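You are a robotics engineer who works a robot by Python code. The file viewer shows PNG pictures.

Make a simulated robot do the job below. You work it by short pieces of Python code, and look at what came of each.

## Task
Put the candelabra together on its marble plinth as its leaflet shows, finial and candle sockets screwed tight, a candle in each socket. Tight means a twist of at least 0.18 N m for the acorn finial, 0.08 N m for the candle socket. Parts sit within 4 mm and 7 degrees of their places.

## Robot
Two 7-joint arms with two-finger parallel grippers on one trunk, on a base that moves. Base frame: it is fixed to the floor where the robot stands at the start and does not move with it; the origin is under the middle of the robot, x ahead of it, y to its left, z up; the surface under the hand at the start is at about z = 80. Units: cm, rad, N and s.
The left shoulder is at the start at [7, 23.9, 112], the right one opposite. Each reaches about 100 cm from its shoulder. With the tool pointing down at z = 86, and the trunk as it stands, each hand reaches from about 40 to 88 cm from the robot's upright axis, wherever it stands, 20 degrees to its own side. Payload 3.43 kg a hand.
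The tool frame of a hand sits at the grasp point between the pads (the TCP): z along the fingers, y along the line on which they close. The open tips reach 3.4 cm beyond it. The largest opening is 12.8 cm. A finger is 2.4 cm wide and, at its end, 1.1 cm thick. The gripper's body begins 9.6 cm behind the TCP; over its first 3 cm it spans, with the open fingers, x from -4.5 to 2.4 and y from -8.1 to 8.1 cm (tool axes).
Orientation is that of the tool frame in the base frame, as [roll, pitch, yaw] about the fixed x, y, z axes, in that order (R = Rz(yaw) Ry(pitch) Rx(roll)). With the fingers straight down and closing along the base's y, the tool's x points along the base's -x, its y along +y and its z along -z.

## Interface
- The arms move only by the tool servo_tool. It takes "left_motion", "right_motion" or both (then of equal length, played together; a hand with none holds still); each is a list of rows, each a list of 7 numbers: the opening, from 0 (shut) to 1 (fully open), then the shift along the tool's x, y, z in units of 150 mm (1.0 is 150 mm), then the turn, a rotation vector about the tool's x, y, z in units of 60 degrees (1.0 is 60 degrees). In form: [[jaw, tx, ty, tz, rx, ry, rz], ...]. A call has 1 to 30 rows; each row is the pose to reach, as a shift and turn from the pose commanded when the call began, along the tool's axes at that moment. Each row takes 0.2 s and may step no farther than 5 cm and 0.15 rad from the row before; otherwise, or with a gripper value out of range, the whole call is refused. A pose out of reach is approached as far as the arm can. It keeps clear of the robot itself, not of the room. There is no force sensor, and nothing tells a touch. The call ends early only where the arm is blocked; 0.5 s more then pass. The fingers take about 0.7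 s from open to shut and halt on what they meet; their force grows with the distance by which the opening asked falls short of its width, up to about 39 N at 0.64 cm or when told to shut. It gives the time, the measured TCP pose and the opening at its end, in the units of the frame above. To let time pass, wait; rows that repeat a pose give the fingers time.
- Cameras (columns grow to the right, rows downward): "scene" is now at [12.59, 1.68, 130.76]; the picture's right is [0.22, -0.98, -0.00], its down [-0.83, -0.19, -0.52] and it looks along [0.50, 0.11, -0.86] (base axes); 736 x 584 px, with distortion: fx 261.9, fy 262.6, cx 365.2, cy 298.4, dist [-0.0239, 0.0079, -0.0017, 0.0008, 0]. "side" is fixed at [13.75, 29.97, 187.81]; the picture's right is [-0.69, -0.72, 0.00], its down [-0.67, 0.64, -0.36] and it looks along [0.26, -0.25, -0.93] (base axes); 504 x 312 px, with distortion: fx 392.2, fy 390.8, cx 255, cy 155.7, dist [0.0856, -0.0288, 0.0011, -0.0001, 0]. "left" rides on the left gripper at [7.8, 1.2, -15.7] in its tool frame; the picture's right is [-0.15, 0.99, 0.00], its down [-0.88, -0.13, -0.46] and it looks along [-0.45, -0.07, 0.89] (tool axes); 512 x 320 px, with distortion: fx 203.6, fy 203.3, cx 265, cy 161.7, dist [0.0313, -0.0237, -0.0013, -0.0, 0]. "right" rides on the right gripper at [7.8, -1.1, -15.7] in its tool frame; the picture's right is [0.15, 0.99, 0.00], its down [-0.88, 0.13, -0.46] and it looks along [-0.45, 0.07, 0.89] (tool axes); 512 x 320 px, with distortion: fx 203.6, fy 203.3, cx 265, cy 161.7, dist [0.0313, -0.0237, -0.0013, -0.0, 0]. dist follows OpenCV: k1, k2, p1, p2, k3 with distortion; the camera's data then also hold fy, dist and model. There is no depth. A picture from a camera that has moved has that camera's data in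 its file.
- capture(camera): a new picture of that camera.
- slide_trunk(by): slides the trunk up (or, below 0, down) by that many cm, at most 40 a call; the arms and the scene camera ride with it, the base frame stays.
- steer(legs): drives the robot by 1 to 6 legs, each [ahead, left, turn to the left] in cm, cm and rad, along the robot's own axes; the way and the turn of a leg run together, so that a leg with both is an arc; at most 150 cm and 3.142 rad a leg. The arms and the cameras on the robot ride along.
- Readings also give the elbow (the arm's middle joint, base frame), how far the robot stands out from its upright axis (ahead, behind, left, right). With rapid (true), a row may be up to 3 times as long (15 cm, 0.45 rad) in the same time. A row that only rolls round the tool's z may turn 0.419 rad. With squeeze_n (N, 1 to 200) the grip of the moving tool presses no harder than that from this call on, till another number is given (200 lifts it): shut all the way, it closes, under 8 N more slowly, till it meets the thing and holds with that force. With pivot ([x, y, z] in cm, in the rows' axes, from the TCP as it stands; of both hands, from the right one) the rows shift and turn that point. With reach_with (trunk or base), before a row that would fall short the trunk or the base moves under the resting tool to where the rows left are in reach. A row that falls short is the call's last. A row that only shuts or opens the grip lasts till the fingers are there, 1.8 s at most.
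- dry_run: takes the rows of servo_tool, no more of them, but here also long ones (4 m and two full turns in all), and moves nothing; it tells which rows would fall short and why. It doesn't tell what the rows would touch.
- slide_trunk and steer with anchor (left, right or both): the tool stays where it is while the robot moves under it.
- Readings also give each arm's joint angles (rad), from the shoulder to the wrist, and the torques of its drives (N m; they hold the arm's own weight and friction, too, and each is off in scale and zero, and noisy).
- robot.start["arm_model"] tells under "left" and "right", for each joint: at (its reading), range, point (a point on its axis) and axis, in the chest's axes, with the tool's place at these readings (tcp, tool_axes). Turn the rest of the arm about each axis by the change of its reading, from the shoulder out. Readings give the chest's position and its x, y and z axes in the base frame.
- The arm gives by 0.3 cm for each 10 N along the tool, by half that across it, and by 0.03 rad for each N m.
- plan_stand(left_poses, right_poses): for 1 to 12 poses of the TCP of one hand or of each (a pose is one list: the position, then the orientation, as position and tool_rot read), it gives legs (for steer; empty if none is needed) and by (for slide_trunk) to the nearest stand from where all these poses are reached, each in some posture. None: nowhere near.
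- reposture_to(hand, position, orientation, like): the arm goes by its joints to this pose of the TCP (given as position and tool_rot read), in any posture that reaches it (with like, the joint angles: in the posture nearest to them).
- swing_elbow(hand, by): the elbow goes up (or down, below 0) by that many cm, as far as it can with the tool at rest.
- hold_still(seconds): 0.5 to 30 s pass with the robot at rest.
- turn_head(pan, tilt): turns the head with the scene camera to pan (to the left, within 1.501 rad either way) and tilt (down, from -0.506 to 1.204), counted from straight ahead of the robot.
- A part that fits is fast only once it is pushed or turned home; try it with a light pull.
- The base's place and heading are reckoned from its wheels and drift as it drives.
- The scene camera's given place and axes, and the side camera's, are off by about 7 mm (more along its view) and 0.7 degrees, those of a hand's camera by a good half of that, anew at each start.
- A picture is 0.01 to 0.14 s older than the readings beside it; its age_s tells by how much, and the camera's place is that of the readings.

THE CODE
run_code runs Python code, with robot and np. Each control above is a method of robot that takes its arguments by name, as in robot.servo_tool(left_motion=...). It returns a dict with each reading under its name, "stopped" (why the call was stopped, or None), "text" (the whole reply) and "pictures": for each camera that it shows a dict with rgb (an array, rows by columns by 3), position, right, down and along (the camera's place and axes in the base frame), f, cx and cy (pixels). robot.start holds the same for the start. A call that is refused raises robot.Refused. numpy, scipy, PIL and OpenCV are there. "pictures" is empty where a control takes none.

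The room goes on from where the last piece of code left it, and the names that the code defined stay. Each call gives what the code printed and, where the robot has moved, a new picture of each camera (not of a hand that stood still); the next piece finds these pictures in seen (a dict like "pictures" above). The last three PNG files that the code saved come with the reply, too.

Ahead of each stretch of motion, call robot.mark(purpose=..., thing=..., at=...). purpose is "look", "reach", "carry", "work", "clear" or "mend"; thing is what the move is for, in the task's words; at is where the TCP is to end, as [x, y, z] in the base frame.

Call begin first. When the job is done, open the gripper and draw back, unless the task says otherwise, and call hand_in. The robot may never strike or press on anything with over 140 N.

Request:
begin()

```text
The code runs in /workdir/runs/start0.
time: 0.0
left_position: [51.84, 30.93, 105.6]
left_tool_rot: [-3.141, -0.001, -3.14]
left_opening: 12.83
left_joint angles: [1.604, 0.927, -1.105, 1.976, -1.346, 2.011, -2.037]
left_joint torques: [19.22, -0.01, 10.11, -1.14, -0.12, 0.17, -0.09]
left_elbow: [35.14, 56.42, 114.47]
right_position: [49.62, -16.27, 109.99]
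right_tool_rot: [-3.141, -0.003, -3.141]
right_opening: 12.79
right_joint angles: [1.709, 0.607, -1.108, 1.981, -1.227, 2.009, -1.663]
right_joint torques: [25.67, -0.9, 6.74, -2.53, 0.41, 0.08, -0.11]
right_elbow: [43.09, -46.09, 118.84]
trunk travel left (down, up): [-60.0, 34.0]
robot x, y, heading: [-0.08, 0.01, 0.002]
stands out: [57.3, 29.9, 64.8, 54.0]
chest position: [0.53, 0.05, 111.96]
chest axes: [[1.0, 0.0, -0.004], [0.0, 1.0, -0.0006], [0.004, 0.0006, 1.0]]
head pan, tilt: [0.223, 1.023]
at 0 s; pictures: scene, right, left, side
```

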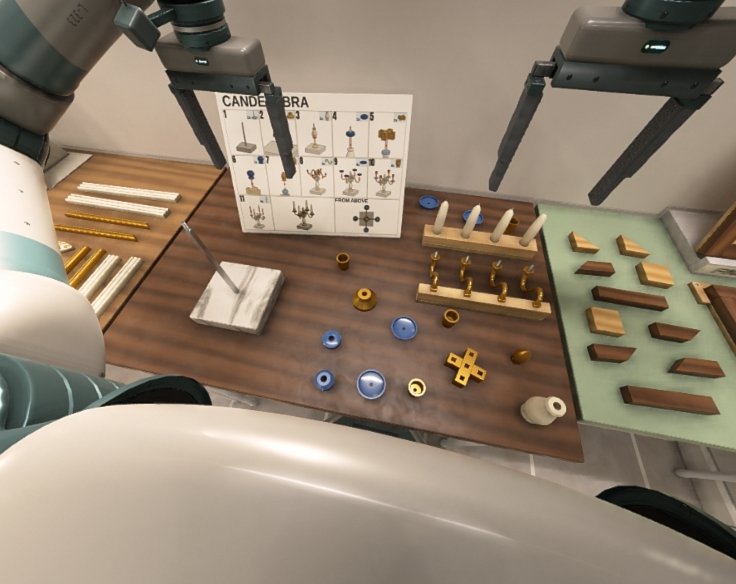

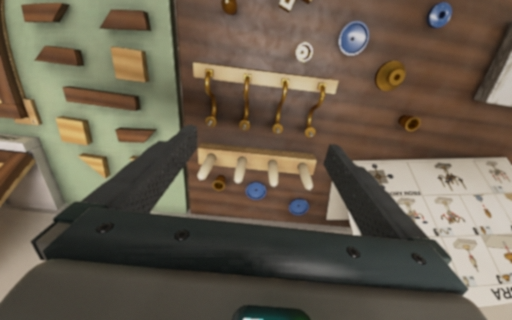

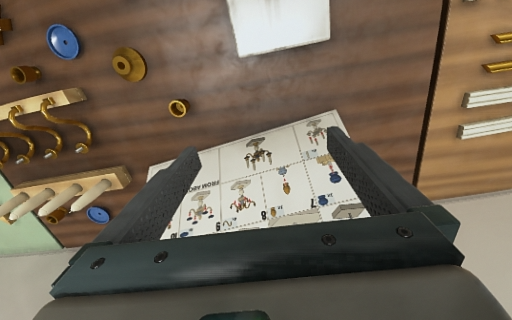

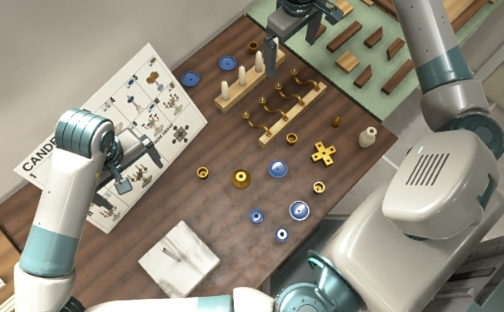

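```python
import cv2, os
from PIL import Image
print(robot.start.keys())
P=robot.start['pictures']
for k,v in P.items():
    print(k,{a:(b if a!='rgb' else b.shape) for a,b in v.items()})
print(robot.start['arm_model'])
def crop(img,x0,y0,x1,y1,s,name):
    c=img[y0:y1,x0:x1]
    c=cv2.resize(c,None,fx=s,fy=s,interpolation=cv2.INTER_CUBIC)
    Image.fromarray(c).save(name)
    return c
crop(P['scene']['rgb'],205,85,425,245,6,'a.png')
crop(P['scene']['rgb'],300,185,590,440,4,'b.png')
crop(P['side']['rgb'],0,30,400,310,3,'c.png')
print(os.getcwd(),os.listdir('.'))
```

```text
dict_keys(['stopped', 'text', 'time', 'left_position', 'left_tool_rot', 'left_opening', 'left_joint angles', 'left_joint torques', 'left_elbow', 'right_position', 'right_tool_rot', 'right_opening', 'right_joint angles', 'right_joint torques', 'right_elbow', 'trunk travel left (down, up)', 'robot x, y, heading', 'stands out', 'chest position', 'chest axes', 'head pan, tilt', 'pictures', 'arm_model'])
scene {'position': array([ 12.59,   1.68, 130.76]), 'right': array([ 2.214e-01, -9.752e-01, -3.000e-04]), 'down': array([-0.8347, -0.1893, -0.5172]), 'along': array([ 0.5043,  0.1148, -0.8559]), 'f': 261.9, 'cx': 365.2, 'cy': 298.4, 'fy': 262.6, 'dist': array([-0.0239,  0.0079, -0.0017,  0.0008,  0.    ]), 'model': 'radial', 'age_s': 0.042, 'rgb': (584, 736, 3)}
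right {'position': array([ 41.92, -17.43, 125.59]), 'right': array([-0.1459,  0.9893, -0.001 ]), 'down': array([0.8808, 0.1303, 0.4553]), 'along': array([ 0.4505,  0.0656, -0.8904]), 'f': 203.6, 'cx': 265.0, 'cy': 161.7, 'fy': 203.3, 'dist': array([ 0.0313, -0.0237, -0.0013, -0.    ,  0.    ]), 'model': 'radial', 'age_s': 0.044, 'rgb': (320, 512, 3)}
left {'position': array([ 44.27,  32.2 , 121.12]), 'right': array([ 1.464e-01,  9.892e-01, -8.000e-04]), 'down': array([ 0.8814, -0.1301,  0.454 ]), 'along': array([ 0.449 , -0.0672, -0.891 ]), 'f': 203.6, 'cx': 265.0, 'cy': 161.7, 'fy': 203.3, 'dist': array([ 0.0313, -0.0237, -0.0013, -0.    ,  0.    ]), 'model': 'radial', 'age_s': 0.033, 'rgb': (320, 512, 3)}
side {'position': array([ 13.75,  29.97, 187.81]), 'right': array([-0.6903, -0.7235,  0.    ]), 'down': array([-0.6738,  0.6429, -0.3643]), 'along': array([ 0.2636, -0.2515, -0.9313]), 'f': 392.2, 'cx': 255.0, 'cy': 155.7, 'fy': 390.8, 'dist': array([ 0.0856, -0.0288,  0.0011, -0.0001,  0.    ]), 'model': 'radial', 'age_s': 0.052, 'rgb': (312, 504, 3)}
{'left': {'at': [1.60448, 0.92607, -1.10479, 1.97589, -1.34495, 2.01027, -2.03662], 'range': [[-1.15192, 2.96706], [-0.40143, 2.56563], [-2.56563, 2.56563], [0.03491, 2.51327], [-2.86234, 2.86234], [-2.00713, 2.00713], [-3.00197, 3.00197]], 'point': [[6.55, 16.27, 0.07], [6.55, 23.88, 0.08], [14.27, 34.15, 0.37], [34.56, 56.37, 2.62], [41.6, 49.36, 7.91], [50.84, 30.85, 17.71], [50.87, 30.85, 12.21]], 'axis': [[0.0, -1.0, -0.0006], [-0.0377, -0.0006, 0.9993], [-0.6006, -0.7992, -0.0231], [0.3925, -0.2695, -0.8794], [-0.4035, 0.8087, -0.428], [0.8934, 0.4492, 0.0064], [-0.007, -0.0003, 1.0]], 'slides': [False, False, False, False, False, False, False], 'tcp': [51.0, 30.86, -5.89], 'tool_axes': [[-1.0, -0.0001, -0.007], [-0.0001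, 1.0, 0.0003], [0.007, 0.0003, -1.0]]}, 'right': {'at': [1.70903, 0.60685, -1.10794, 1.98147, -1.22662, 2.00922, -1.66295], 'range': [[-1.15192, 2.96706], [-0.40143, 2.56563], [-2.56563, 2.56563], [0.03491, 2.51327], [-2.86234, 2.86234], [-2.00713, 2.00713], [-3.00197, 3.00197]], 'point': [[6.55, -16.39, 0.05], [6.55, -24.01, 0.05], [17.0, -31.34, 1.54], [42.83, -46.04, 6.7], [46.71, -37.08, 12.3], [48.55, -16.45, 22.04], [48.59, -16.45, 16.54]], 'axis': [[0.0, -1.0, -0.0006], [0.1417, 0.0006, -0.9899], [0.8132, -0.5704, 0.116], [-0.3788, -0.3673, 0.8495], [0.0805, 0.9013, 0.4256], [-0.9957, 0.0922, -0.0069], [0.007, 0.0005, -1.0]], 'slides': [False, False, False, False, False, False, False], 'tcp': [48.71, -16.44, -1.56], 'tool_axes': [[-1.0, 0.0001, -0.007], [0.0001, 1.0, 0.0005], [0.007, 0.0005, -1.0]]}}
/workdir/runs/start0 ['now.json', '.link', '.new', 'a.png', '.mark', 'c.png', '.shown', 'printed.txt', 'pics', 'b.png']
at 0 s; pictures: a.png, b.png, c.png
```

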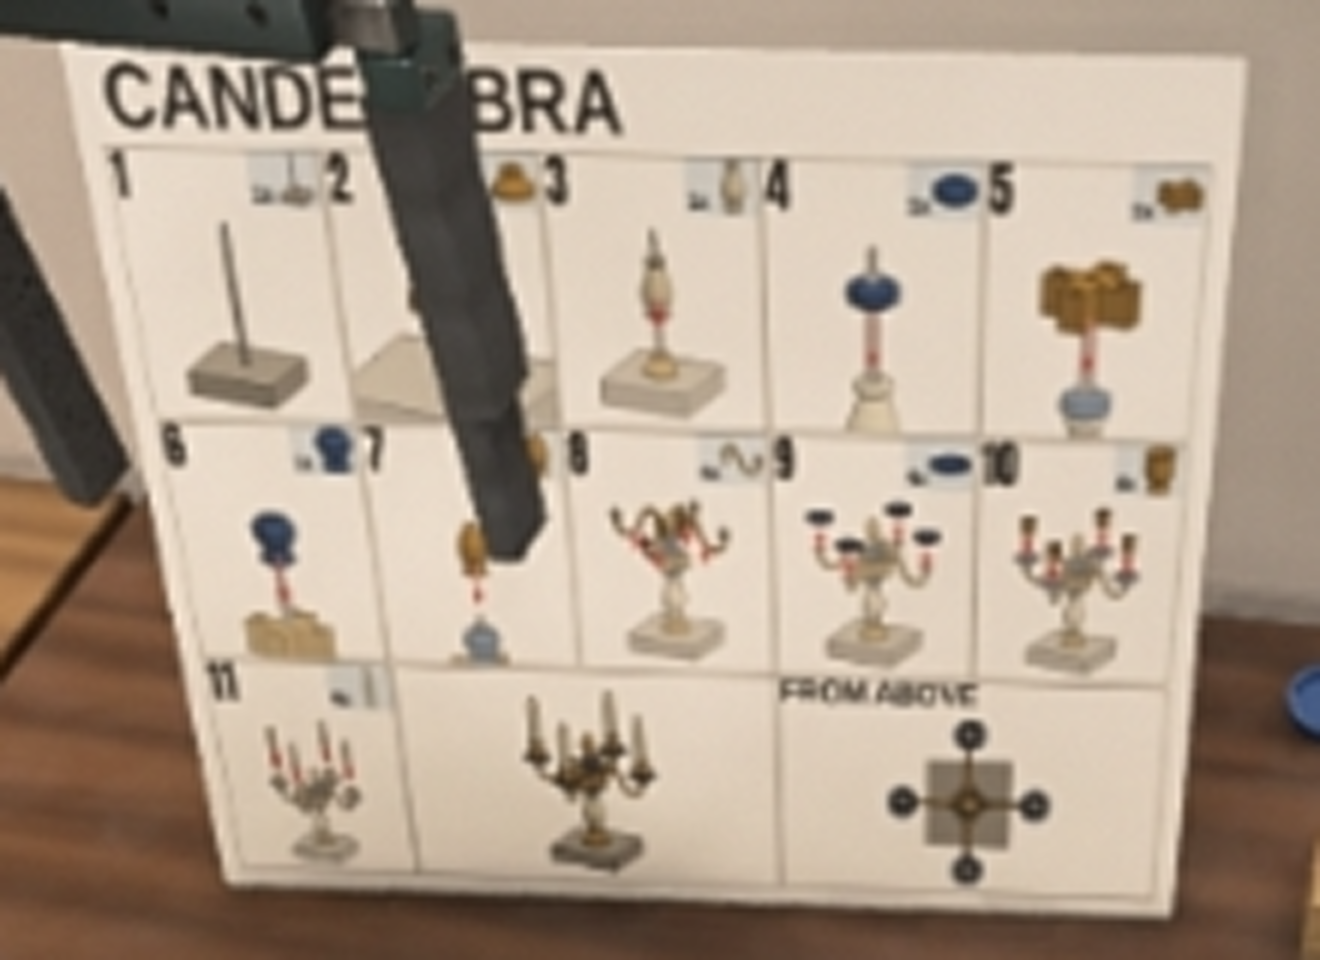

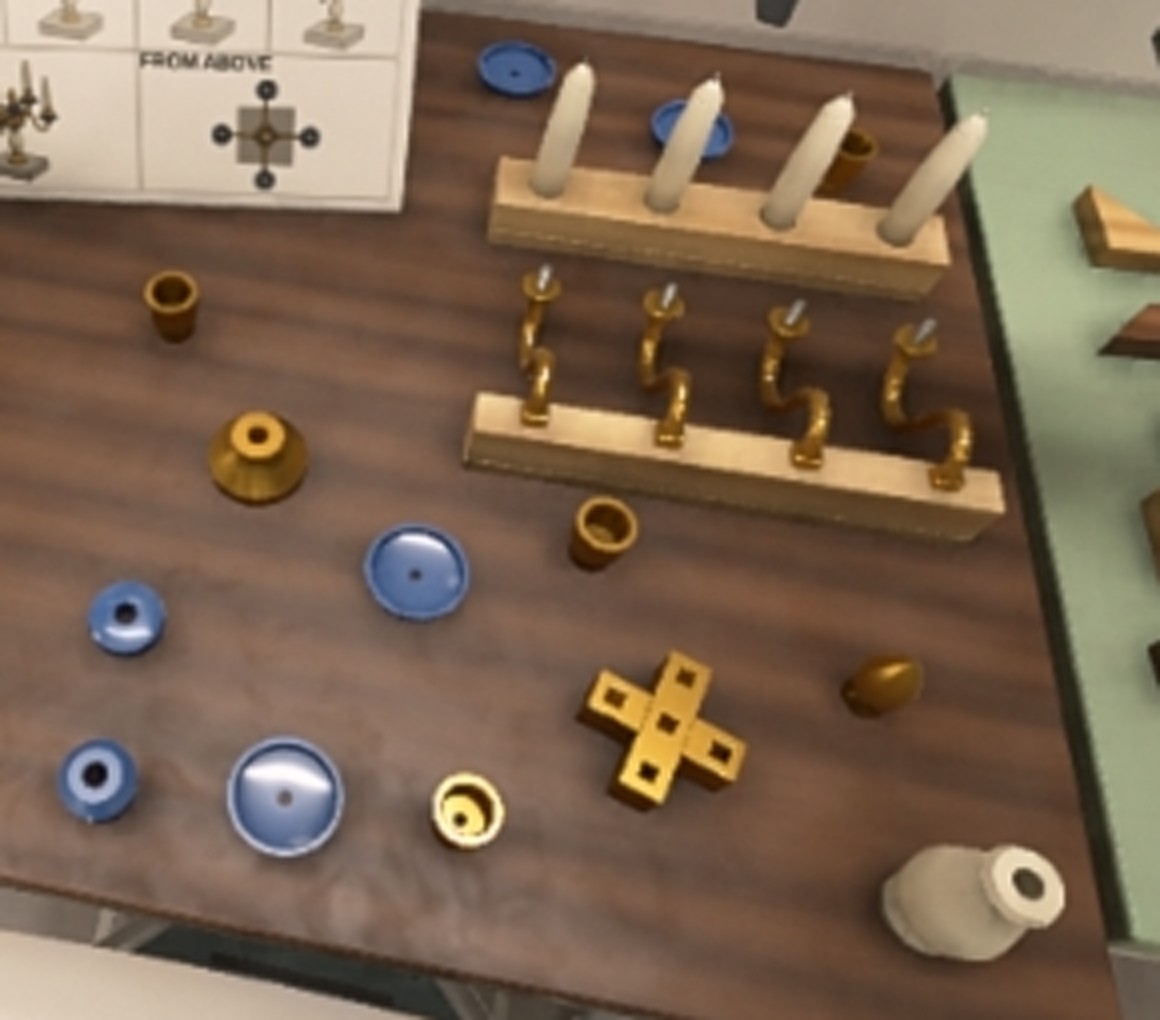

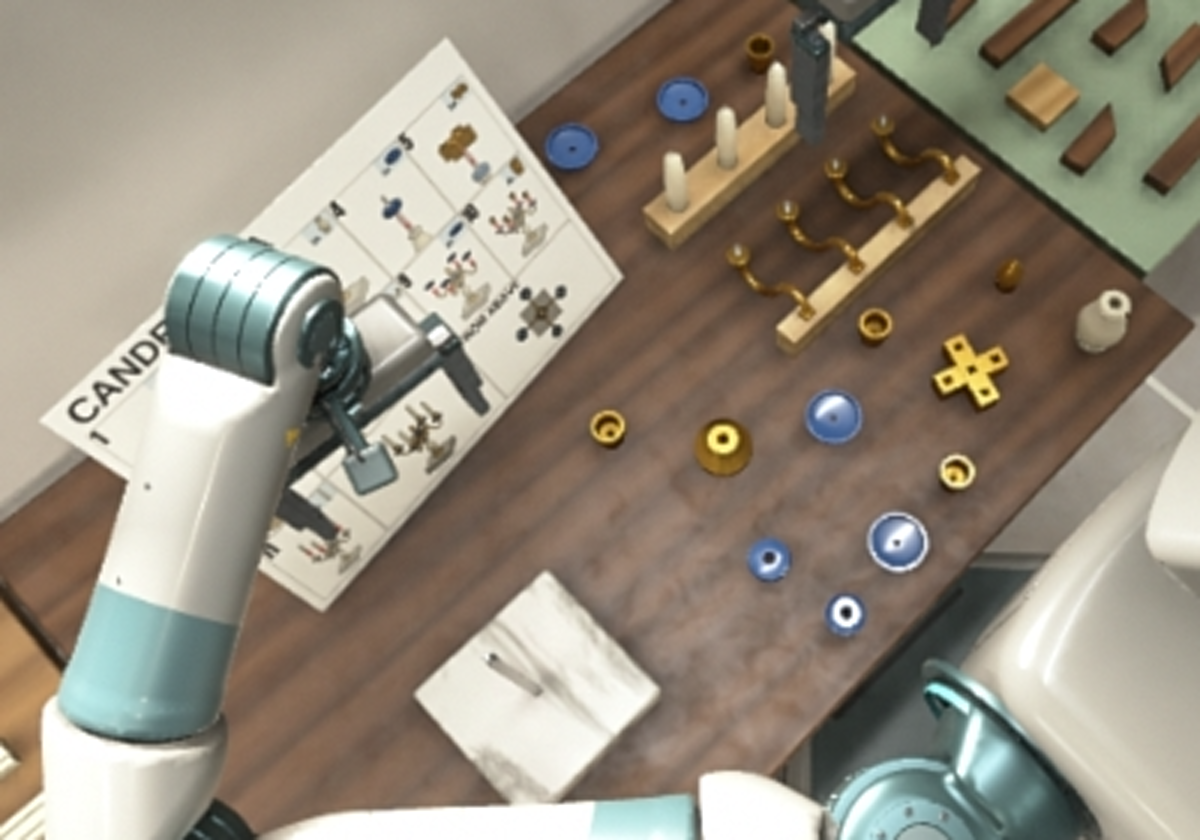

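```python
from scipy.spatial.transform import Rotation as Rot
from scipy.optimize import least_squares
def K_of(p): return np.array([[p['f'],0,p['cx']],[0,p['fy'],p['cy']],[0,0,1.]])
def Rc(p):
    R=np.array([p['right'],p['down'],p['along']],float).T
    U,_,Vt=np.linalg.svd(R); return U@Vt
def ray(p,uv):
    n=cv2.undistortPointsIter(np.array([[uv]],float),K_of(p),np.array(p['dist'],float),None,None,(3,50,1e-9))[0,0]
    d=Rc(p)@np.array([n[0],n[1],1.]); return np.array(p['position'],float),d/np.linalg.norm(d)
def proj(p,X):
    X=np.atleast_2d(np.array(X,float))
    Xc=(X-np.array(p['position']))@Rc(p)
    uv,_=cv2.projectPoints(Xc.reshape(-1,1,3),np.zeros(3),np.zeros(3),K_of(p),np.array(p['dist'],float))
    uv=uv.reshape(-1,2)
    return uv[0] if len(uv)==1 else uv
def onz(p,uv,z):
    o,d=ray(p,uv); return o+d*(z-o[2])/d[2]
def tri(obs):
    A=np.zeros((3,3));b=np.zeros(3)
    rs=[ray(p,uv) for p,uv in obs]
    for o,d in rs:
        M=np.eye(3)-np.outer(d,d);A+=M;b+=M@o
    X=np.linalg.solve(A,b)
    return X,[round(float(np.linalg.norm(np.cross(X-o,d))),2) for o,d in rs]
np.set_printoptions(precision=3,suppress=True,linewidth=160)
def gcrop(img,x0,y0,x1,y1,s,name=None,step=10,marks=None):
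    x0=max(0,int(x0));y0=max(0,int(y0));x1=min(img.shape[1],int(x1));y1=min(img.shape[0],int(y1))
    c=cv2.resize(img[y0:y1,x0:x1],None,fx=s,fy=s,interpolation=cv2.INTER_CUBIC).copy()
    for x in range((x0//step+1)*step,x1,step):
        X=int((x-x0+.5)*s); cv2.line(c,(X,0),(X,8),(0,255,0),1)
        if (x//step)%2==0: cv2.putText(c,str(x),(X-12,20),cv2.FONT_HERSHEY_SIMPLEX,.4,(0,255,0),1)
    for y in range((y0//step+1)*step,y1,step):
        Y=int((y-y0+.5)*s); cv2.line(c,(0,Y),(8,Y),(0,255,0),1)
        if (y//step)%2==0: cv2.putText(c,str(y),(10,Y+4),cv2.FONT_HERSHEY_SIMPLEX,.4,(0,255,0),1)
    if marks is not None:
        for m in np.atleast_2d(marks):
            X=int(round((m[0]-x0+.5)*s-.5));Y=int(round((m[1]-y0+.5)*s-.5))
            cv2.circle(c,(X,Y),1,(255,0,255),-1)
    if name: Image.fromarray(c).save(name)
    return c
gcrop(P['left']['rgb'],0,0,360,260,4,'a.png')
gcrop(P['right']['rgb'],170,0,512,320,4,'b.png')
gcrop(P['scene']['rgb'],165,210,305,345,8,'c.png')
print(open('now.json').read()[:1500]); print(os.listdir('pics'))
```

```text
{"scene": "pics/001_scene", "right": "pics/001_right", "left": "pics/001_left", "side": "pics/001_side"}
['001_scene.png', '001_right.png', '000_scene.png', '000_left.json', '001_right.json', '000_left.png', '000_scene.json', '001_side.png', '001_side.json', '000_right.png', '001_left.png', '001_left.json', '000_side.json', '001_scene.json', '000_right.json', '000_side.png']
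at 0 s; pictures: a.png, b.png, c.png
```

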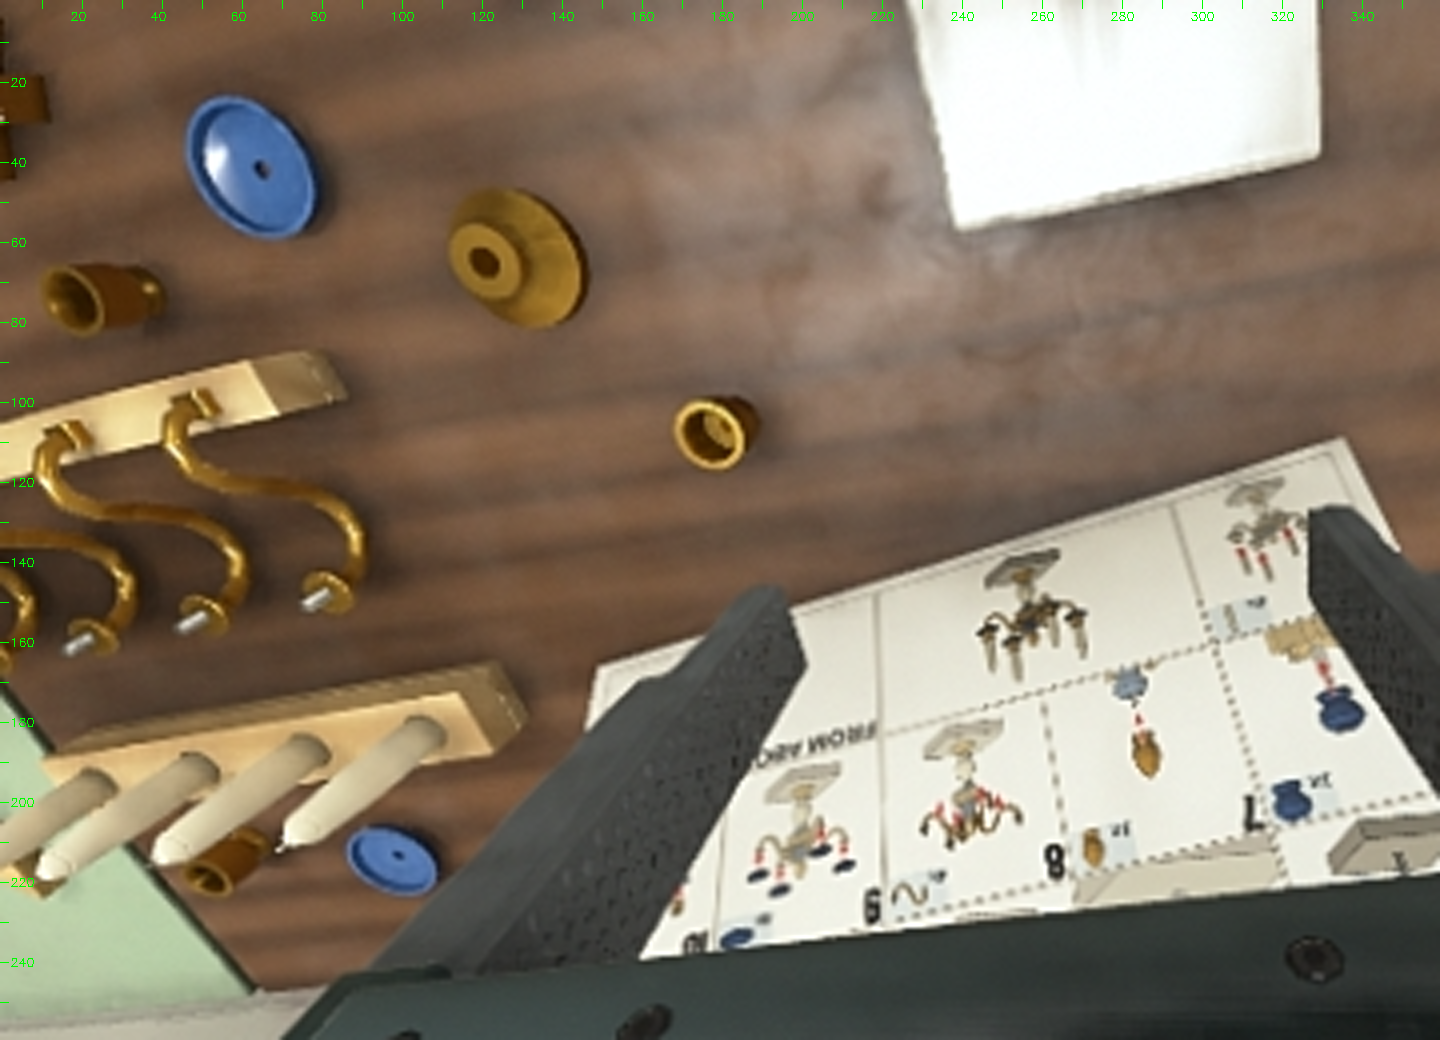

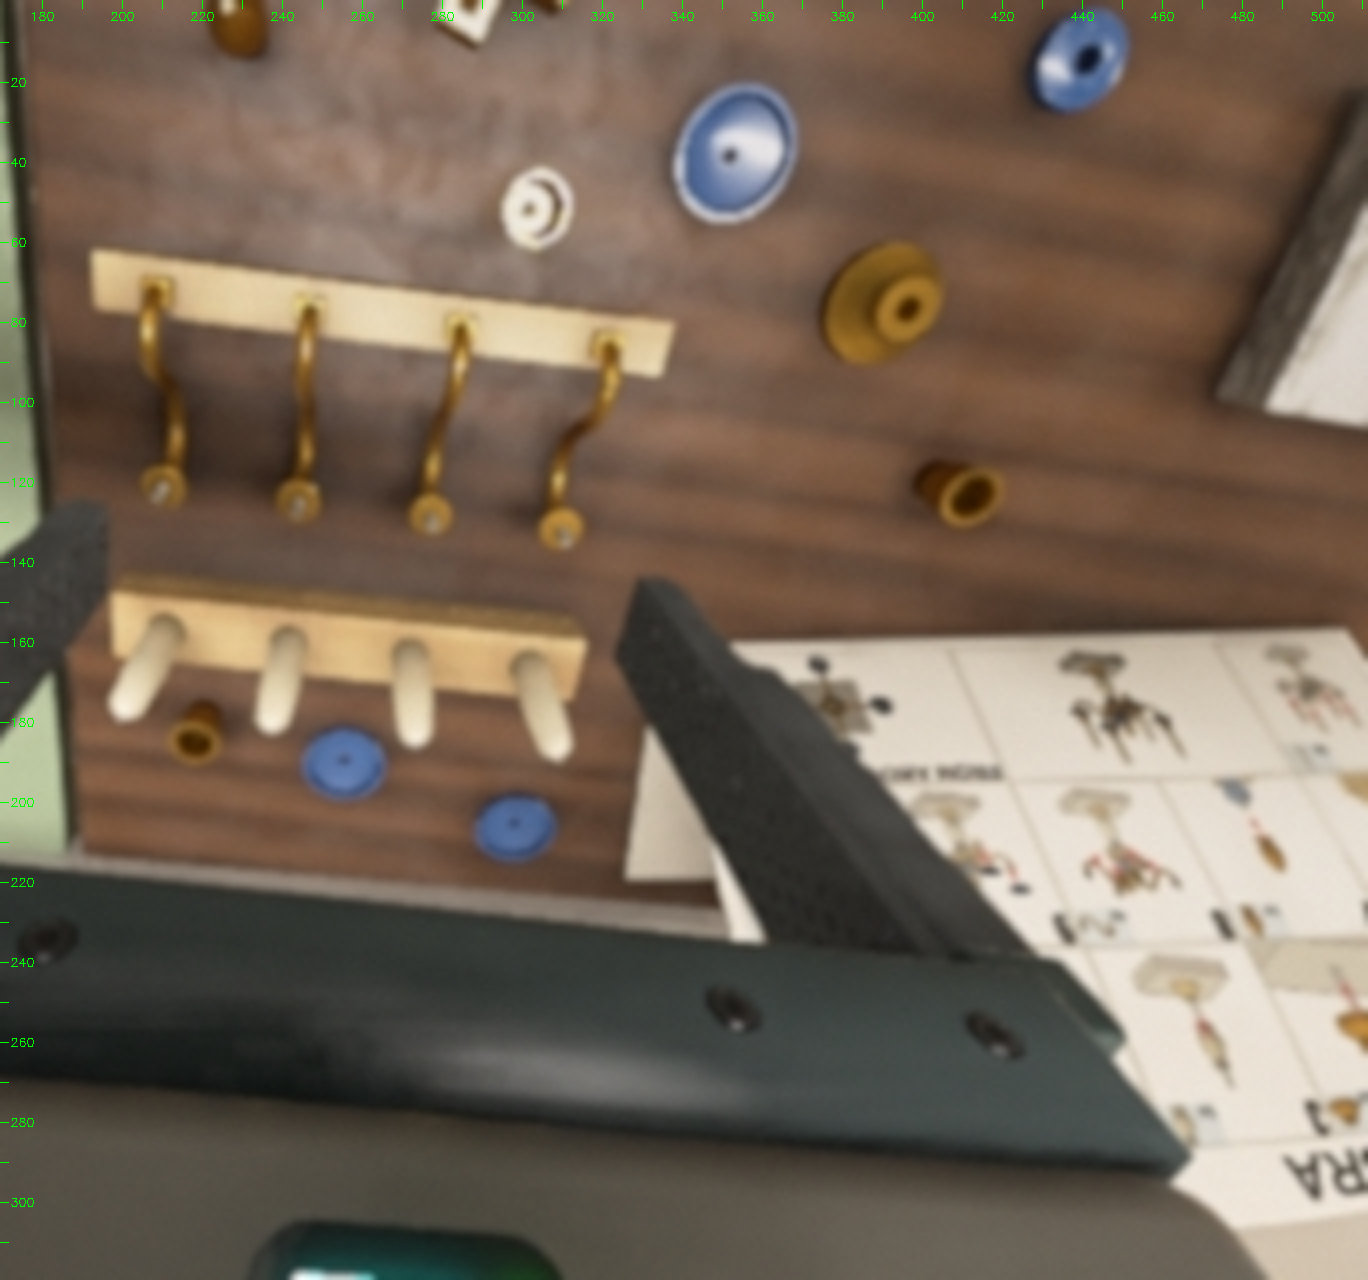

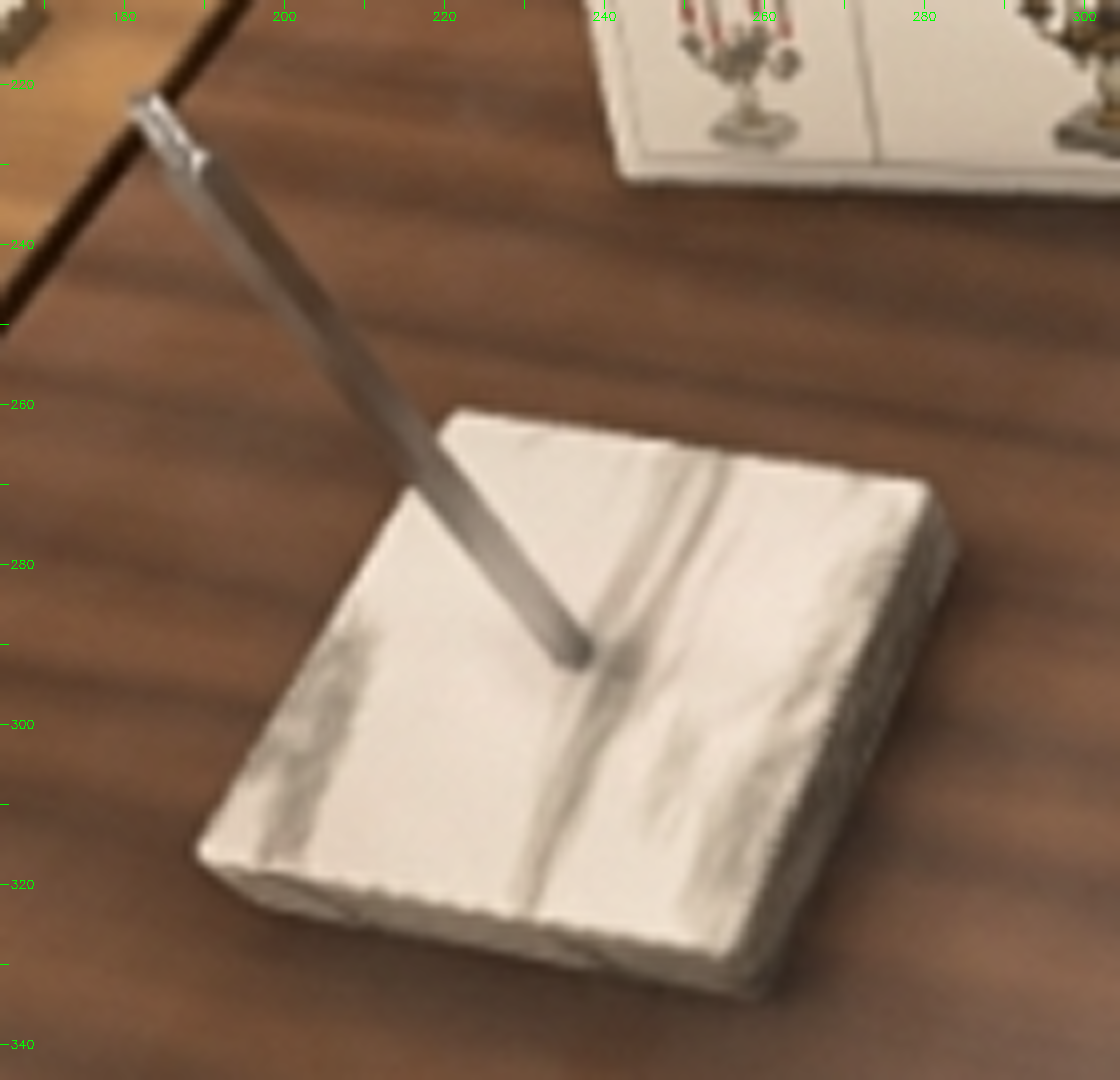

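```python
def sc(X,Y): return ('scene',(300+(X+.5)/4-.5,185+(Y+.5)/4-.5))
def sc8(X,Y): return ('scene',(165+(X+.5)/8-.5,210+(Y+.5)/8-.5))
def sd(X,Y): return ('side',((X+.5)/3-.5,30+(Y+.5)/3-.5))
def lf(X,Y): return ('left',((X+.5)/4-.5,(Y+.5)/4-.5))
def rt(X,Y): return ('right',(170+(X+.5)/4-.5,(Y+.5)/4-.5))
F0={
'foot':[sc(258,435),sd(722,438),lf(485,261),rt(908,309)],
'pan1':[sc(415,574),sd(833,418),lf(262,168),rt(730,155)],
'pan2':[sc(285,797),sd(897,542)],
'sockA':[sc(171,293),sd(607,427),lf(710,432),rt(970,495)],
'sockB':[sc(604,522),sd(875,324),lf(72,300),rt(538,208)],
'sockC':[sc(467,808),sd(957,470)],
'sockD':[sc(852,148),sd(759,47),lf(208,878),rt(195,740)],
'bead':[sc(125,613),sd(768,557),rt(1088,59)],
'ball':[sc(95,775),sd(845,611)],
'hub':[sc(668,722),sd(970,370)],
'vase':[sc(1028,882),sd(1114,302)],
'finial':[sc(918,668),sd(1015,262)],
'pan3':[sc(515,73),sd(572,148),rt(514,823)],
'pan4':[sd(682,101),rt(344,761),lf(398,855)],
'stud1':[sc(545,270),sd(738,250),lf(308,603),rt(565,540)],
'stud2':[sc(671,289),sd(787,207),lf(183,626),rt(432,523)],
'stud3':[sc(799,305),sd(835,164),lf(70,648),rt(297,508)],
'stud4':[sc(928,324),sd(882,121),rt(159,494)],
'cand1':[sc(583,66),sd(673,156),lf(290,840),rt(560,750)],
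'cand2':[sc(715,80),sd(725,111),lf(160,858),rt(415,738)],
'cand3':[sc(848,97),sd(776,66),lf(42,874),rt(270,724)],
'pl_fl':[sc8(458,409),sd(415,693),lf(1320,155)],
'pl_fr':[sc8(929,484),sd(546,570),lf(957,230),rt(1266,410)],
'pl_nr':[sc8(728,955),sd(660,690)],
'rodtop':[sc8(145,103),sd(489,657)],
'leaf_r':[sc(402,210),sd(623,277),lf(598,666)],
'leaf_l':[sc8(622,183),sd(322,611),lf(1343,437),rt(1349,628)],
'rackA_fl':[sc(478,394),sd(778,326),lf(276,416),rt(662,376)],
'rackC_fl':[sc(500,157),sd(643,209),lf(493,753),rt(573,700)],
}
for k,o in F0.items():
    X,e=tri([(P[c],uv) for c,uv in o]); print(k,X,e)
def adj(p,d):
    q=dict(p); R=Rc(p)@Rot.from_rotvec(d[3:]).as_matrix()
    q['position']=np.array(p['position'])+d[:3]; q['right'],q['down'],q['along']=R.T; return q
cams=['scene','side','left','right']; keys=list(F0)
X0=np.array([tri([(P[c],uv) for c,uv in F0[k]])[0] for k in keys])
def res(x):
    r=[];C={}
    for i,c in enumerate(cams):
        d=x[6*i:6*i+6]; C[c]=adj(P[c],d); s=1 if i<2 else .55
        r+=list(d[:3]/(.45*s))+list(d[3:]/(.008*s))
    Xs=x[24:].reshape(-1,3)
    for k,X in zip(keys,Xs):
        for c,uv in F0[k]: r+=list((proj(C[c],X)-uv)/.4)
    return np.array(r)
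s=least_squares(res,np.r_[np.zeros(24),X0.ravel()],loss='soft_l1')
print(s.x[:24].reshape(4,6)); print(np.std(s.fun[24:])*.4)
W0={k:X for k,X in zip(keys,s.x[24:].reshape(-1,3))}
for k in keys: print(k,W0[k])
C0={c:adj(P[c],s.x[6*i:6*i+6]) for i,c in enumerate(cams)}
```

```text
foot [41.869  8.423 82.934] [0.18, 0.39, 0.33, 0.36]
pan1 [36.73  -1.241 80.408] [0.29, 0.38, 0.27, 0.45]
pan2 [24.11   3.323 80.105] [0.17, 0.17]
sockA [50.009 15.493 83.257] [0.22, 0.43, 0.37, 0.37]
sockB [ 40.255 -10.131  83.415] [0.36, 0.36, 0.28, 0.48]
sockC [24.609 -4.641 83.746] [0.13, 0.13]
sockD [ 71.518 -24.373  83.124] [0.31, 0.29, 0.12, 0.45]
bead [30.919 13.02  81.119] [0.24, 0.24, 0.42]
ball [22.648 11.833 82.597] [0.08, 0.08]
hub [ 30.603 -13.159  83.239] [0.22, 0.22]
vase [ 25.054 -24.75   89.514] [0.01, 0.01]
finial [ 34.858 -23.614  85.409] [0.12, 0.12]
pan3 [77.589 -2.479 80.017] [0.4, 0.11, 0.36]
pan4 [ 73.711 -15.152  80.077] [0.35, 0.2, 0.23]
stud1 [54.729 -5.463 85.142] [0.35, 0.4, 0.24, 0.44]
stud2 [ 54.921 -12.44   85.073] [0.32, 0.52, 0.23, 0.49]
stud3 [ 55.156 -19.383  85.131] [0.38, 0.57, 0.13, 0.54]
stud4 [ 55.432 -26.382  85.067] [0.38, 0.49, 0.52]
cand1 [63.137 -5.159 92.443] [0.35, 0.21, 0.16, 0.4]
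cand2 [ 63.492 -12.221  92.372] [0.41, 0.32, 0.07, 0.45]
cand3 [ 63.73  -19.258  92.393] [0.4, 0.29, 0.07, 0.46]
pl_fl [43.172 43.092 83.069] [0.1, 0.31, 0.37]
pl_fr [43.551 28.298 83.241] [0.15, 0.37, 0.38, 0.21]
pl_nr [28.962 28.191 82.531] [0.11, 0.11]
rodtop [ 35.998  35.688 102.824] [0.04, 0.04]
leaf_r [61.789  3.767 81.131] [0.14, 0.23, 0.11]
leaf_l [55.144 45.021 80.259] [0.08, 0.41, 0.42, 0.34]
rackA_fl [46.299 -2.807 84.214] [0.26, 0.24, 0.32, 0.29]
rackC_fl [65.043 -2.123 83.614] [0.31, 0.24, 0.23, 0.37]
[[-0.034 -0.854  0.139 -0.002 -0.005  0.005]
 [ 0.369 -0.121  0.049  0.002  0.006 -0.003]
 [-0.21   0.114 -0.    -0.005 -0.001  0.   ]
 [ 0.089  0.053 -0.056 -0.001 -0.001  0.002]]
0.24389563845393383
foot [41.883  8.056 82.896]
pan1 [36.728 -1.601 80.341]
pan2 [23.986  2.703 80.447]
sockA [50.039 15.105 83.215]
sockB [ 40.249 -10.525  83.365]
sockC [24.541 -5.321 83.68 ]
sockD [ 71.579 -24.837  83.047]
bead [30.931 12.498 81.463]
ball [22.516 11.205 82.962]
hub [ 30.79  -14.2    82.322]
vase [ 25.51  -26.861  87.071]
finial [ 35.322 -25.155  83.833]
pan3 [77.281 -2.943 80.344]
pan4 [ 73.71  -15.398  80.287]
stud1 [54.758 -5.89  85.114]
stud2 [ 54.961 -12.896  85.043]
stud3 [ 55.222 -19.882  85.023]
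stud4 [ 55.479 -26.884  84.997]
cand1 [63.194 -5.578 92.402]
cand2 [ 63.54  -12.666  92.291]
cand3 [ 63.769 -19.717  92.307]
pl_fl [43.137 42.686 83.281]
pl_fr [43.605 27.974 83.242]
pl_nr [28.841 27.509 82.942]
rodtop [ 36.018  35.078 103.008]
leaf_r [62.146  3.078 80.439]
leaf_l [55.136 44.586 80.514]
rackA_fl [46.346 -3.157 84.226]
rackC_fl [65.082 -2.532 83.562]
at 0 s; pictures: none, as the robot has not moved
```

```python
import time
print([m for m in dir(robot) if not m.startswith('_')])
AM=robot.start['arm_model']
def fk(h,q,full=False):
    m=AM[h]; R=np.eye(3); t=np.zeros(3); pts=[];axs=[]
    for i in range(7):
        a=np.array(m['axis'][i]);a=a/np.linalg.norm(a);p=np.array(m['point'][i])
        pts.append(R@p+t);axs.append(R@a)
        Ri=Rot.from_rotvec(a*(q[i]-m['at'][i])).as_matrix()
        t=t+R@(p-Ri@p); R=R@Ri
    T=np.array(m['tool_axes']).T
    U,_,Vt=np.linalg.svd(T);T=U@Vt
    out=(R@np.array(m['tcp'])+t,R@T)
    return out+(np.array(pts),np.array(axs)) if full else out
def Rtool(yaw=0,tilt=0):
    # yaw: heading of the tool's -x (deg); tilt>0: fingers lean toward that heading
    R0=np.diag([-1.,1,-1])
    return Rot.from_euler('z',yaw,degrees=True).as_matrix()@Rot.from_euler('y',-tilt,degrees=True).as_matrix()@R0
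def rpy(R): return list(map(float,Rot.from_matrix(R).as_euler('xyz')))
def Rrpy(e): return Rot.from_euler('xyz',e).as_matrix()
def pose(p,yaw=0,tilt=0): return list(map(float,p))+rpy(Rtool(yaw,tilt))
for h in ['left','right']:
    pts=np.array(AM[h]['point']); print(h,np.linalg.norm(pts[3]-pts[1]),np.linalg.norm(pts[5]-pts[3]),np.linalg.norm(np.array(AM[h]['tcp'])-pts[5]))
near=[pose([41.9,8,85]),pose([25.5,-26.9,86]),pose([30.9,12.5,84]),pose([30.8,-14.2,84]),pose([22.5,11.2,84]),pose([35.3,-25,85]),pose([36,35,110]),pose([24,2.7,84]),pose([24.5,-5.3,84])]
far=[pose([77.3,-2.9,84]),pose([71.6,-24.8,85]),pose([63.8,-26.7,92]),pose([36,46,118]),pose([47,35,118]),pose([25,35,118]),pose([36,24,118])]
for nm,ps in [('near',near),('far',far),('all',[near[i] for i in (1,4,7,8,3)]+far)]:
    for h in ['left','right']:
        try:
            r=robot.plan_stand(**{h+'_poses':ps}); print(nm,h,r['text'])
        except Exception as e: print(nm,h,'ERR',e)
```

```text
['Refused', 'start']
left 42.972221259785954 33.82331887914017 23.600544485244406
right 42.96256277272109 33.817186458959 23.600544485244402
near left legs: [[-7.5, -7.5, 0.0]]
by: 20.0
near right legs: [[0.0, 7.5, 0.0]]
by: 30.0
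far left legs: [[7.5, 0.0, 0.0], [0.0, 0.0, -0.524]]
by: 0.0
far right legs: [[7.5, 15.0, 0.0], [0.0, 0.0, 0.262]]
by: 0.0
all left legs: [[0.0, 0.0, -1.571]]
by: 30.0
all right legs: [[7.5, 7.5, 0.0], [0.0, 0.0, 0.524]]
by: 30.0
at 0 s; pictures: scene, side
```

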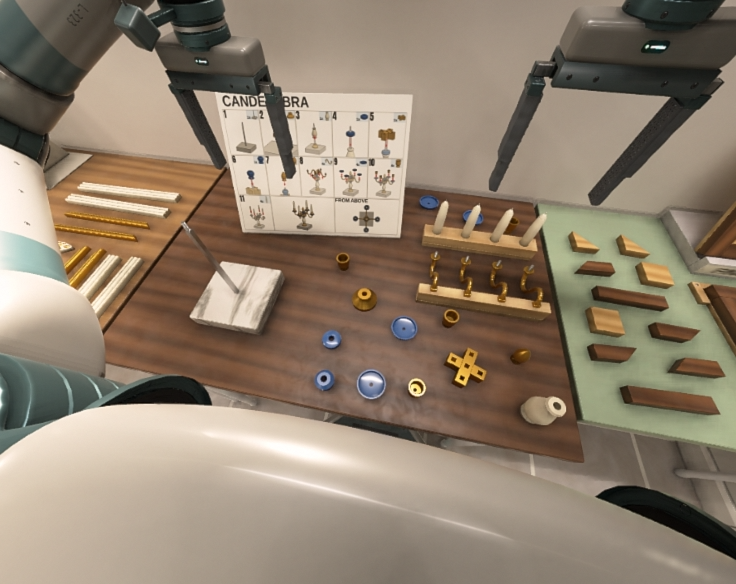

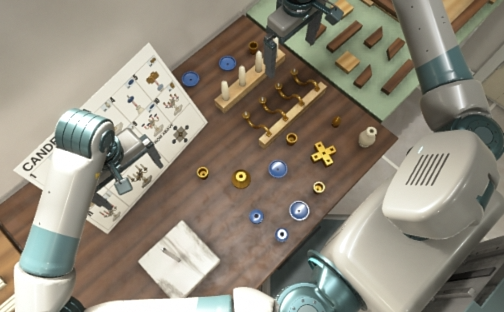

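```python
def to_cur(p,yaw,tilt,stand,dz):
    bx,by,hd=stand
    Rz=Rot.from_euler('z',-hd,degrees=True).as_matrix()
    q=Rz@(np.array(p,float)-[bx,by,dz])
    return pose(q,yaw-hd,tilt)
tasks={'foot':([41.9,8,84.5],40,35),'footP':([36,35,88],70,35),'footT':([36,35,109],70,35),'vase':([25.5,-26.9,89],0,0),'bead':([30.9,12.5,83.6],40,0),'hub':([30.8,-14.2,84],15,0),'ball':([22.5,11.2,84],40,0),
'fin':([35.3,-25,84.5],0,0),'top':([36,35,112],60,0),'pan2':([24,2.7,83.6],30,0),'sockC':([24.5,-5.3,85],30,0),'pan3':([77.3,-2.9,83.6],0,0),'pan3u':([77.3,-2.9,100],0,0),'sockD':([71.6,-24.8,85],0,0),
'cL':([36,46,120],60,0),'cF':([47,35,120],60,0),'cN':([25,35,120],60,0),'cR':([36,24,120],60,0)}
def test(stand,dz):
    bad=[]
    for k,(p,y,t) in tasks.items():
        r=robot.plan_stand(right_poses=[to_cur(p,y,t,stand,dz)])
        if r['legs'] or r['by']: bad.append((k,r['legs'],r['by']))
    return bad
t0=time.time()
for st,dz in [((-8,10,20),20),((-5,10,20),25),((-5,5,20),25),((0,10,0),25),((-3,12,10),25)]:
    print(st,dz,test(st,dz),time.time()-t0)
```

```text
(-8, 10, 20) 20 [('sockC', [], 10.0), ('pan3', [[15.0, 7.5, 0.0], [0.0, 0.0, 0.262]], 0.0), ('pan3u', [[15.0, 7.5, 0.0]], 0.0), ('sockD', [[7.5, 0.0, 0.0], [0.0, 0.0, 0.262]], 0.0), ('cL', [[7.5, 0.0, 0.0]], 0.0)] 3.6032490730285645
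(-5, 10, 20) 25 [('pan3', [[15.0, 7.5, 0.0], [0.0, 0.0, 0.262]], 0.0), ('pan3u', [[7.5, 0.0, 0.0]], 0.0), ('sockD', [[7.5, 0.0, 0.0], [0.0, 0.0, 0.262]], 0.0), ('cL', [[0.0, 7.5, 0.0]], 0.0)] 7.3046555519104
(-5, 5, 20) 25 [('pan3', [[15.0, 7.5, 0.0], [0.0, 0.0, 0.262]], 0.0), ('pan3u', [[15.0, 7.5, 0.0]], 0.0), ('sockD', [[0.0, 0.0, 0.262]], -10.0), ('cL', [[0.0, 7.5, 0.0]], 0.0), ('cF', [[7.5, 0.0, 0.0]], 0.0)] 10.88748049736023
(0, 10, 0) 25 [('pan3', [[15.0, 7.5, 0.0], [0.0, 0.0, 0.262]], 0.0), ('pan3u', [[15.0, 7.5, 0.0]], 0.0), ('sockD', [[15.0, 7.5, 0.0]], 0.0), ('cL', [[0.0, 7.5, 0.0]], 0.0), ('cF', [[0.0, 7.5, 0.0]], 0.0), ('cN', [[-7.5, 0.0, 0.0]], 0.0)] 14.628769636154175
(-3, 12, 10) 25 [('pan3', [[15.0, 7.5, 0.0], [0.0, 0.0, 0.262]], 0.0), ('pan3u', [[15.0, 7.5, 0.0]], 0.0), ('sockD', [[7.5, 0.0, 0.0], [0.0, 0.0, 0.262]], 0.0), ('cL', [[7.5, 0.0, 0.0]], 0.0)] 18.340728044509888
at 0 s; pictures: scene, side
```

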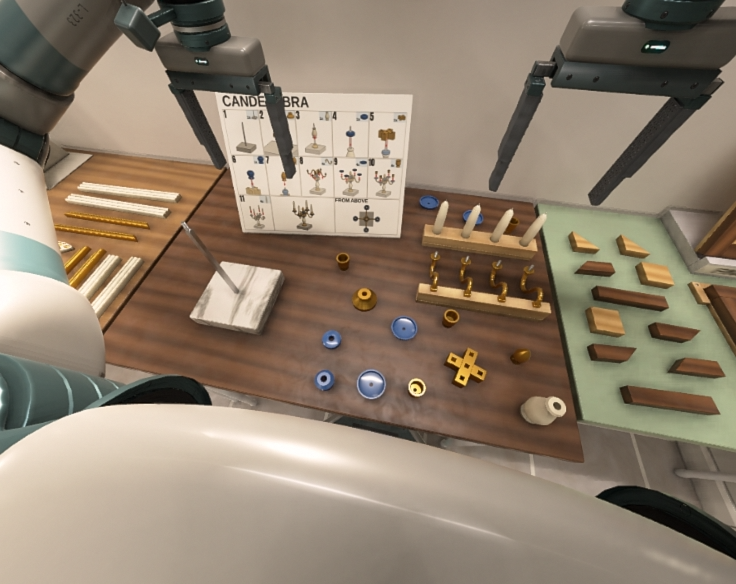

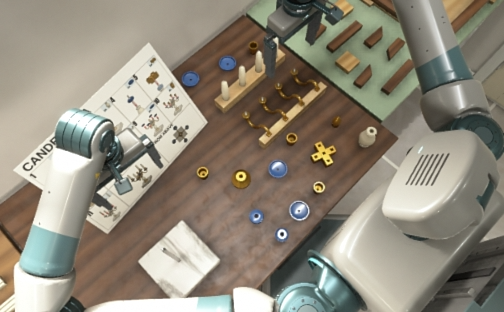

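```python
S=robot.start
def cur(h,r=None):
    r=r or S
    return np.array(r[h+'_position'],float),Rrpy(r[h+'_tool_rot'])
def mkrow(p0,R0,p,R,jaw):
    return [float(jaw)]+list(map(float,R0.T@(np.array(p)-p0)/15.))+list(map(float,Rot.from_matrix(R0.T@R).as_rotvec()/(np.pi/3)))
def dry(h,ps):
    p0,R0=cur(h)
    rows=[mkrow(p0,R0,p[:3],Rrpy(p[3:]),1) for p in ps]
    return robot.dry_run(**{h+'_motion':rows})
def ik(h,p,R,q0,w=0.02):
    lo,hi=np.array(AM[h]['range']).T
    mid=(lo+hi)/2
    def f(q):
        pp,RR=fk(h,q)
        return np.r_[(pp-p),30*Rot.from_matrix(RR.T@R).as_rotvec(),w*((q-mid)/(hi-mid))[:6]**3*5,w*(q-q0)*.3]
    s=least_squares(f,np.clip(q0,lo+1e-3,hi-1e-3),bounds=(lo,hi))
    return s.x,np.linalg.norm(s.fun[:6]),np.minimum(s.x-lo,hi-s.x)
for st,dz in [((-3,8,22),22)]:
    for k,(p,y,t) in tasks.items():
        ps=to_cur(p,y,t,st,dz)
        q,e,m=ik('right',np.array(ps[:3])-[.53,.05,111.96],Rrpy(ps[3:]),np.array(AM['right']['at']))
        mid=pose([50,-20,85])
        r=dry('right',[mid,ps])
        print(k,np.round(ps[:3],0),q,round(e,2),m.min().round(2),'|',r['text'][:300].replace('\n',' '))
```

```text
foot [ 42. -17.  62.] [-0.23   0.355 -0.279  2.315 -2.862  1.37  -3.002] 2.81 0.0 | right hand would fall short: row 2 (row 2: joint 5 at its end (1 is at the shoulder); short by 3.9 cm and 0.105 rad; another posture of the arm reaches the last pose; with reach_with the robot looks for a place from which the rows are in reach)
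footP [46. 10. 66.] [ 0.916  0.295 -1.656  2.015 -2.746  1.232 -2.163] 0.0 0.12 | every row is in reach
footT [46. 10. 87.] [ 1.513  0.241 -1.701  2.269 -2.291  1.297 -1.838] 0.0 0.24 | every row is in reach
vase [ 13. -43.  67.] [ 1.045  1.733 -2.244  2.513 -2.633  0.899 -1.62 ] 1.54 0.0 | right hand would fall short: row 2 (row 2: joint 4 at its end (1 is at the shoulder); short by 28.9 cm and 0.227 rad; the last pose is in reach with the trunk moved by 5.0 cm; with reach_with the robot looks for a place from which the rows are in reach)
bead [33. -9. 62.] [ 1.049  0.476 -1.902  2.229 -2.288  1.446 -1.576] 0.0 0.28 | every row is in reach
hub [ 23. -33.  62.] [ 0.197  1.238 -1.169  2.48  -2.548  1.346 -1.751] 0.0 0.03 | every row is in reach
ball [25. -7. 62.] [ 1.006  0.353 -2.026  2.358 -2.394  1.545 -1.312] 0.0 0.16 | every row is in reach
fin [ 23. -45.  62.] [ 0.067  1.537 -1.075  2.335 -2.418  0.946 -1.683] 0.0 0.18 | every row is in reach
top [46. 10. 90.] [ 1.78   0.042 -1.756  1.836 -1.407  1.349 -2.049] 0.0 0.44 | every row is in reach
pan2 [ 23. -15.  62.] [ 0.831  0.646 -1.92   2.473 -2.549  1.599 -1.356] 0.0 0.04 | every row is in reach
sockC [ 21. -23.  63.] [ 0.939  0.848 -2.108  2.513 -2.619  1.414 -1.402] 2.18 0.0 | right hand would fall short: row 2 (row 2: joint 4 at its end (1 is at the shoulder); short by 16.6 cm and 0.07 rad; the last pose is in reach with the trunk moved by 5.0 cm; with reach_with the robot looks for a place from which the rows are in reach)
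pan3 [ 70. -40.  62.] [ 1.164  0.663 -1.566  0.985 -1.708  1.194 -2.41 ] 0.0 0.59 | every row is in reach
pan3u [ 70. -40.  78.] [ 1.456  0.788 -1.668  1.245 -1.59   1.379 -2.294] 0.0 0.63 | every row is in reach
sockD [ 57. -58.  63.] [ 1.01   1.102 -1.431  1.272 -1.709  1.155 -2.576] 0.0 0.43 | every row is in reach
cL [50. 21. 98.] [ 1.892 -0.187 -1.703  1.404 -1.221  1.441 -2.258] 0.0 0.21 | right hand would fall short: row 2 (row 2: the arm would meet the other arm; short by 2.0 cm and 0.035 rad; the last pose is in reach with the trunk moved by -5.0 cm; with reach_with the robot looks for a place from which the rows are in reach)
cF [56.  6. 98.] [ 1.901  0.126 -1.765  1.585 -1.238  1.424 -2.403] 0.0 0.53 | every row is in reach
cN [36. 15. 98.] [ 1.982 -0.088 -1.653  1.942 -1.218  1.32  -1.837] 0.0 0.31 | every row is in reach
cR [42.  0. 98.] [ 1.968  0.281 -1.716  2.125 -1.253  1.35  -2.025] 0.0 0.39 | every row is in reach
at 0 s; pictures: scene, side
```

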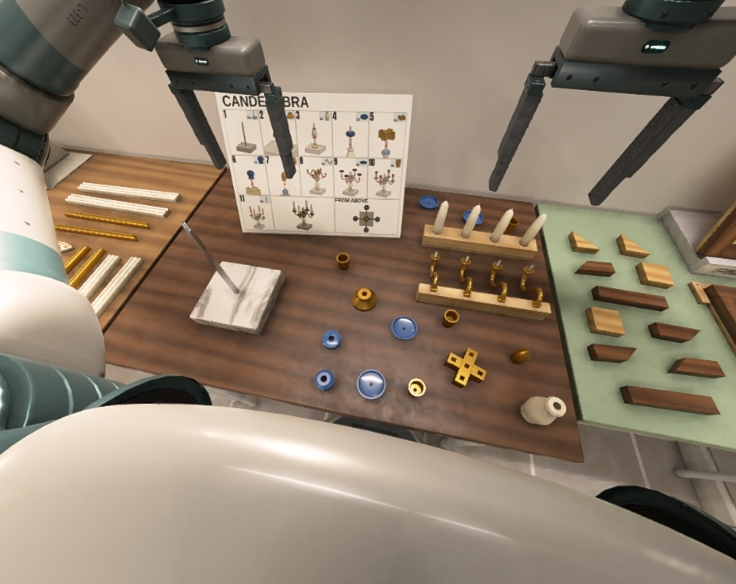

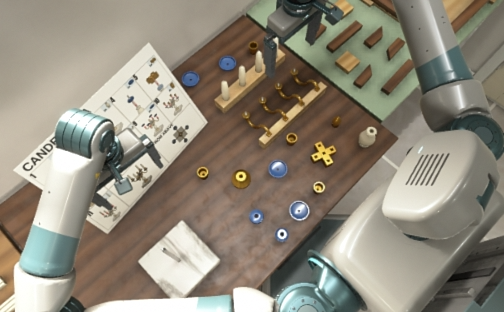

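```python
LOG=[]   # (name, readings, pictures)
def brief(r,hs=('right',)):
    out=f"t={r['time']} stop={r['stopped']} chest={r['chest position']}"
    for h in hs:
        out+=f"\n {h}: p={r[h+'_position']} rot={r[h+'_tool_rot']} open={r[h+'_opening']}\n   q={r[h+'_joint angles']} tq={r[h+'_joint torques']}"
    print(out)
robot.mark(purpose='reach',thing='brass foot (taking a stand that reaches the parts and the plinth)',at=[46.3,9.8,138])
r=robot.slide_trunk(by=28); brief(r,('left','right'))
c=robot.capture(camera='right'); print(c.keys()); print(c['text'])
PRE={'right':c['pictures']['right'],'left':robot.capture(camera='left')['pictures']['left'],'scene':robot.capture(camera='scene')['pictures']['scene']}
# arc: chord (-5.9, 8.1) with a turn of 20 deg
th=np.radians(20); A=np.array([[np.sin(th),-(1-np.cos(th))],[1-np.cos(th),np.sin(th)]])/th
leg=np.linalg.solve(A,[-5.9,8.1]); print(leg)
r=robot.steer(legs=[[float(leg[0]),float(leg[1]),float(th)]]); print(r['text']); S=r
```

```text
t=4.0 stop=None chest=[0.41, -0.01, 140.03]
 left: p=[51.9, 31.03, 133.54] rot=[-3.139, -0.001, -3.14] open=12.83
   q=[1.597, 0.929, -1.101, 1.979, -1.347, 2.009, -2.035] tq=[19.42, -0.64, 10.56, -0.66, -0.03, 0.13, 0.01]
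 right: p=[49.52, -16.3, 137.91] rot=[-3.139, -0.003, -3.141] open=12.79
   q=[1.707, 0.607, -1.11, 1.986, -1.227, 2.007, -1.662] tq=[25.15, -1.67, 6.44, -2.75, 0.39, 0.19, -0.11]
dict_keys(['stopped', 'text', 'taken', 'pictures'])
taken
[-4.426  9.047]
time: 6.3
left_position: [32.19, 55.22, 133.52]
left_tool_rot: [3.14, -0.001, -2.79]
left_opening: 12.83
left_joint angles: [1.599, 0.927, -1.101, 1.979, -1.346, 2.011, -2.035]
left_joint torques: [19.84, 0.11, 9.77, -0.49, -0.08, 0.19, 0.02]
left_elbow: [7.21, 73.5, 142.6]
right_position: [46.39, 10.0, 137.92]
right_tool_rot: [-3.14, -0.003, -2.793]
right_opening: 12.79
right_joint angles: [1.709, 0.607, -1.11, 1.984, -1.225, 2.007, -1.66]
right_joint torques: [25.53, -0.65, 6.9, -2.4, 0.44, 0.05, -0.01]
right_elbow: [50.81, -19.75, 146.62]
trunk travel left (down, up): [-88.1, 5.9]
robot x, y, heading: [-5.93, 8.32, 0.351]
stands out: [57.4, 29.9, 64.8, 54.0]
chest position: [-5.28, 8.55, 140.16]
chest axes: [[0.9387, 0.3446, -0.0043], [-0.3446, 0.9387, -0.0001], [0.0041, 0.0015, 1.0]]
head pan, tilt: [0.223, 1.023]
at 6 s; pictures: scene, right, left, side
```

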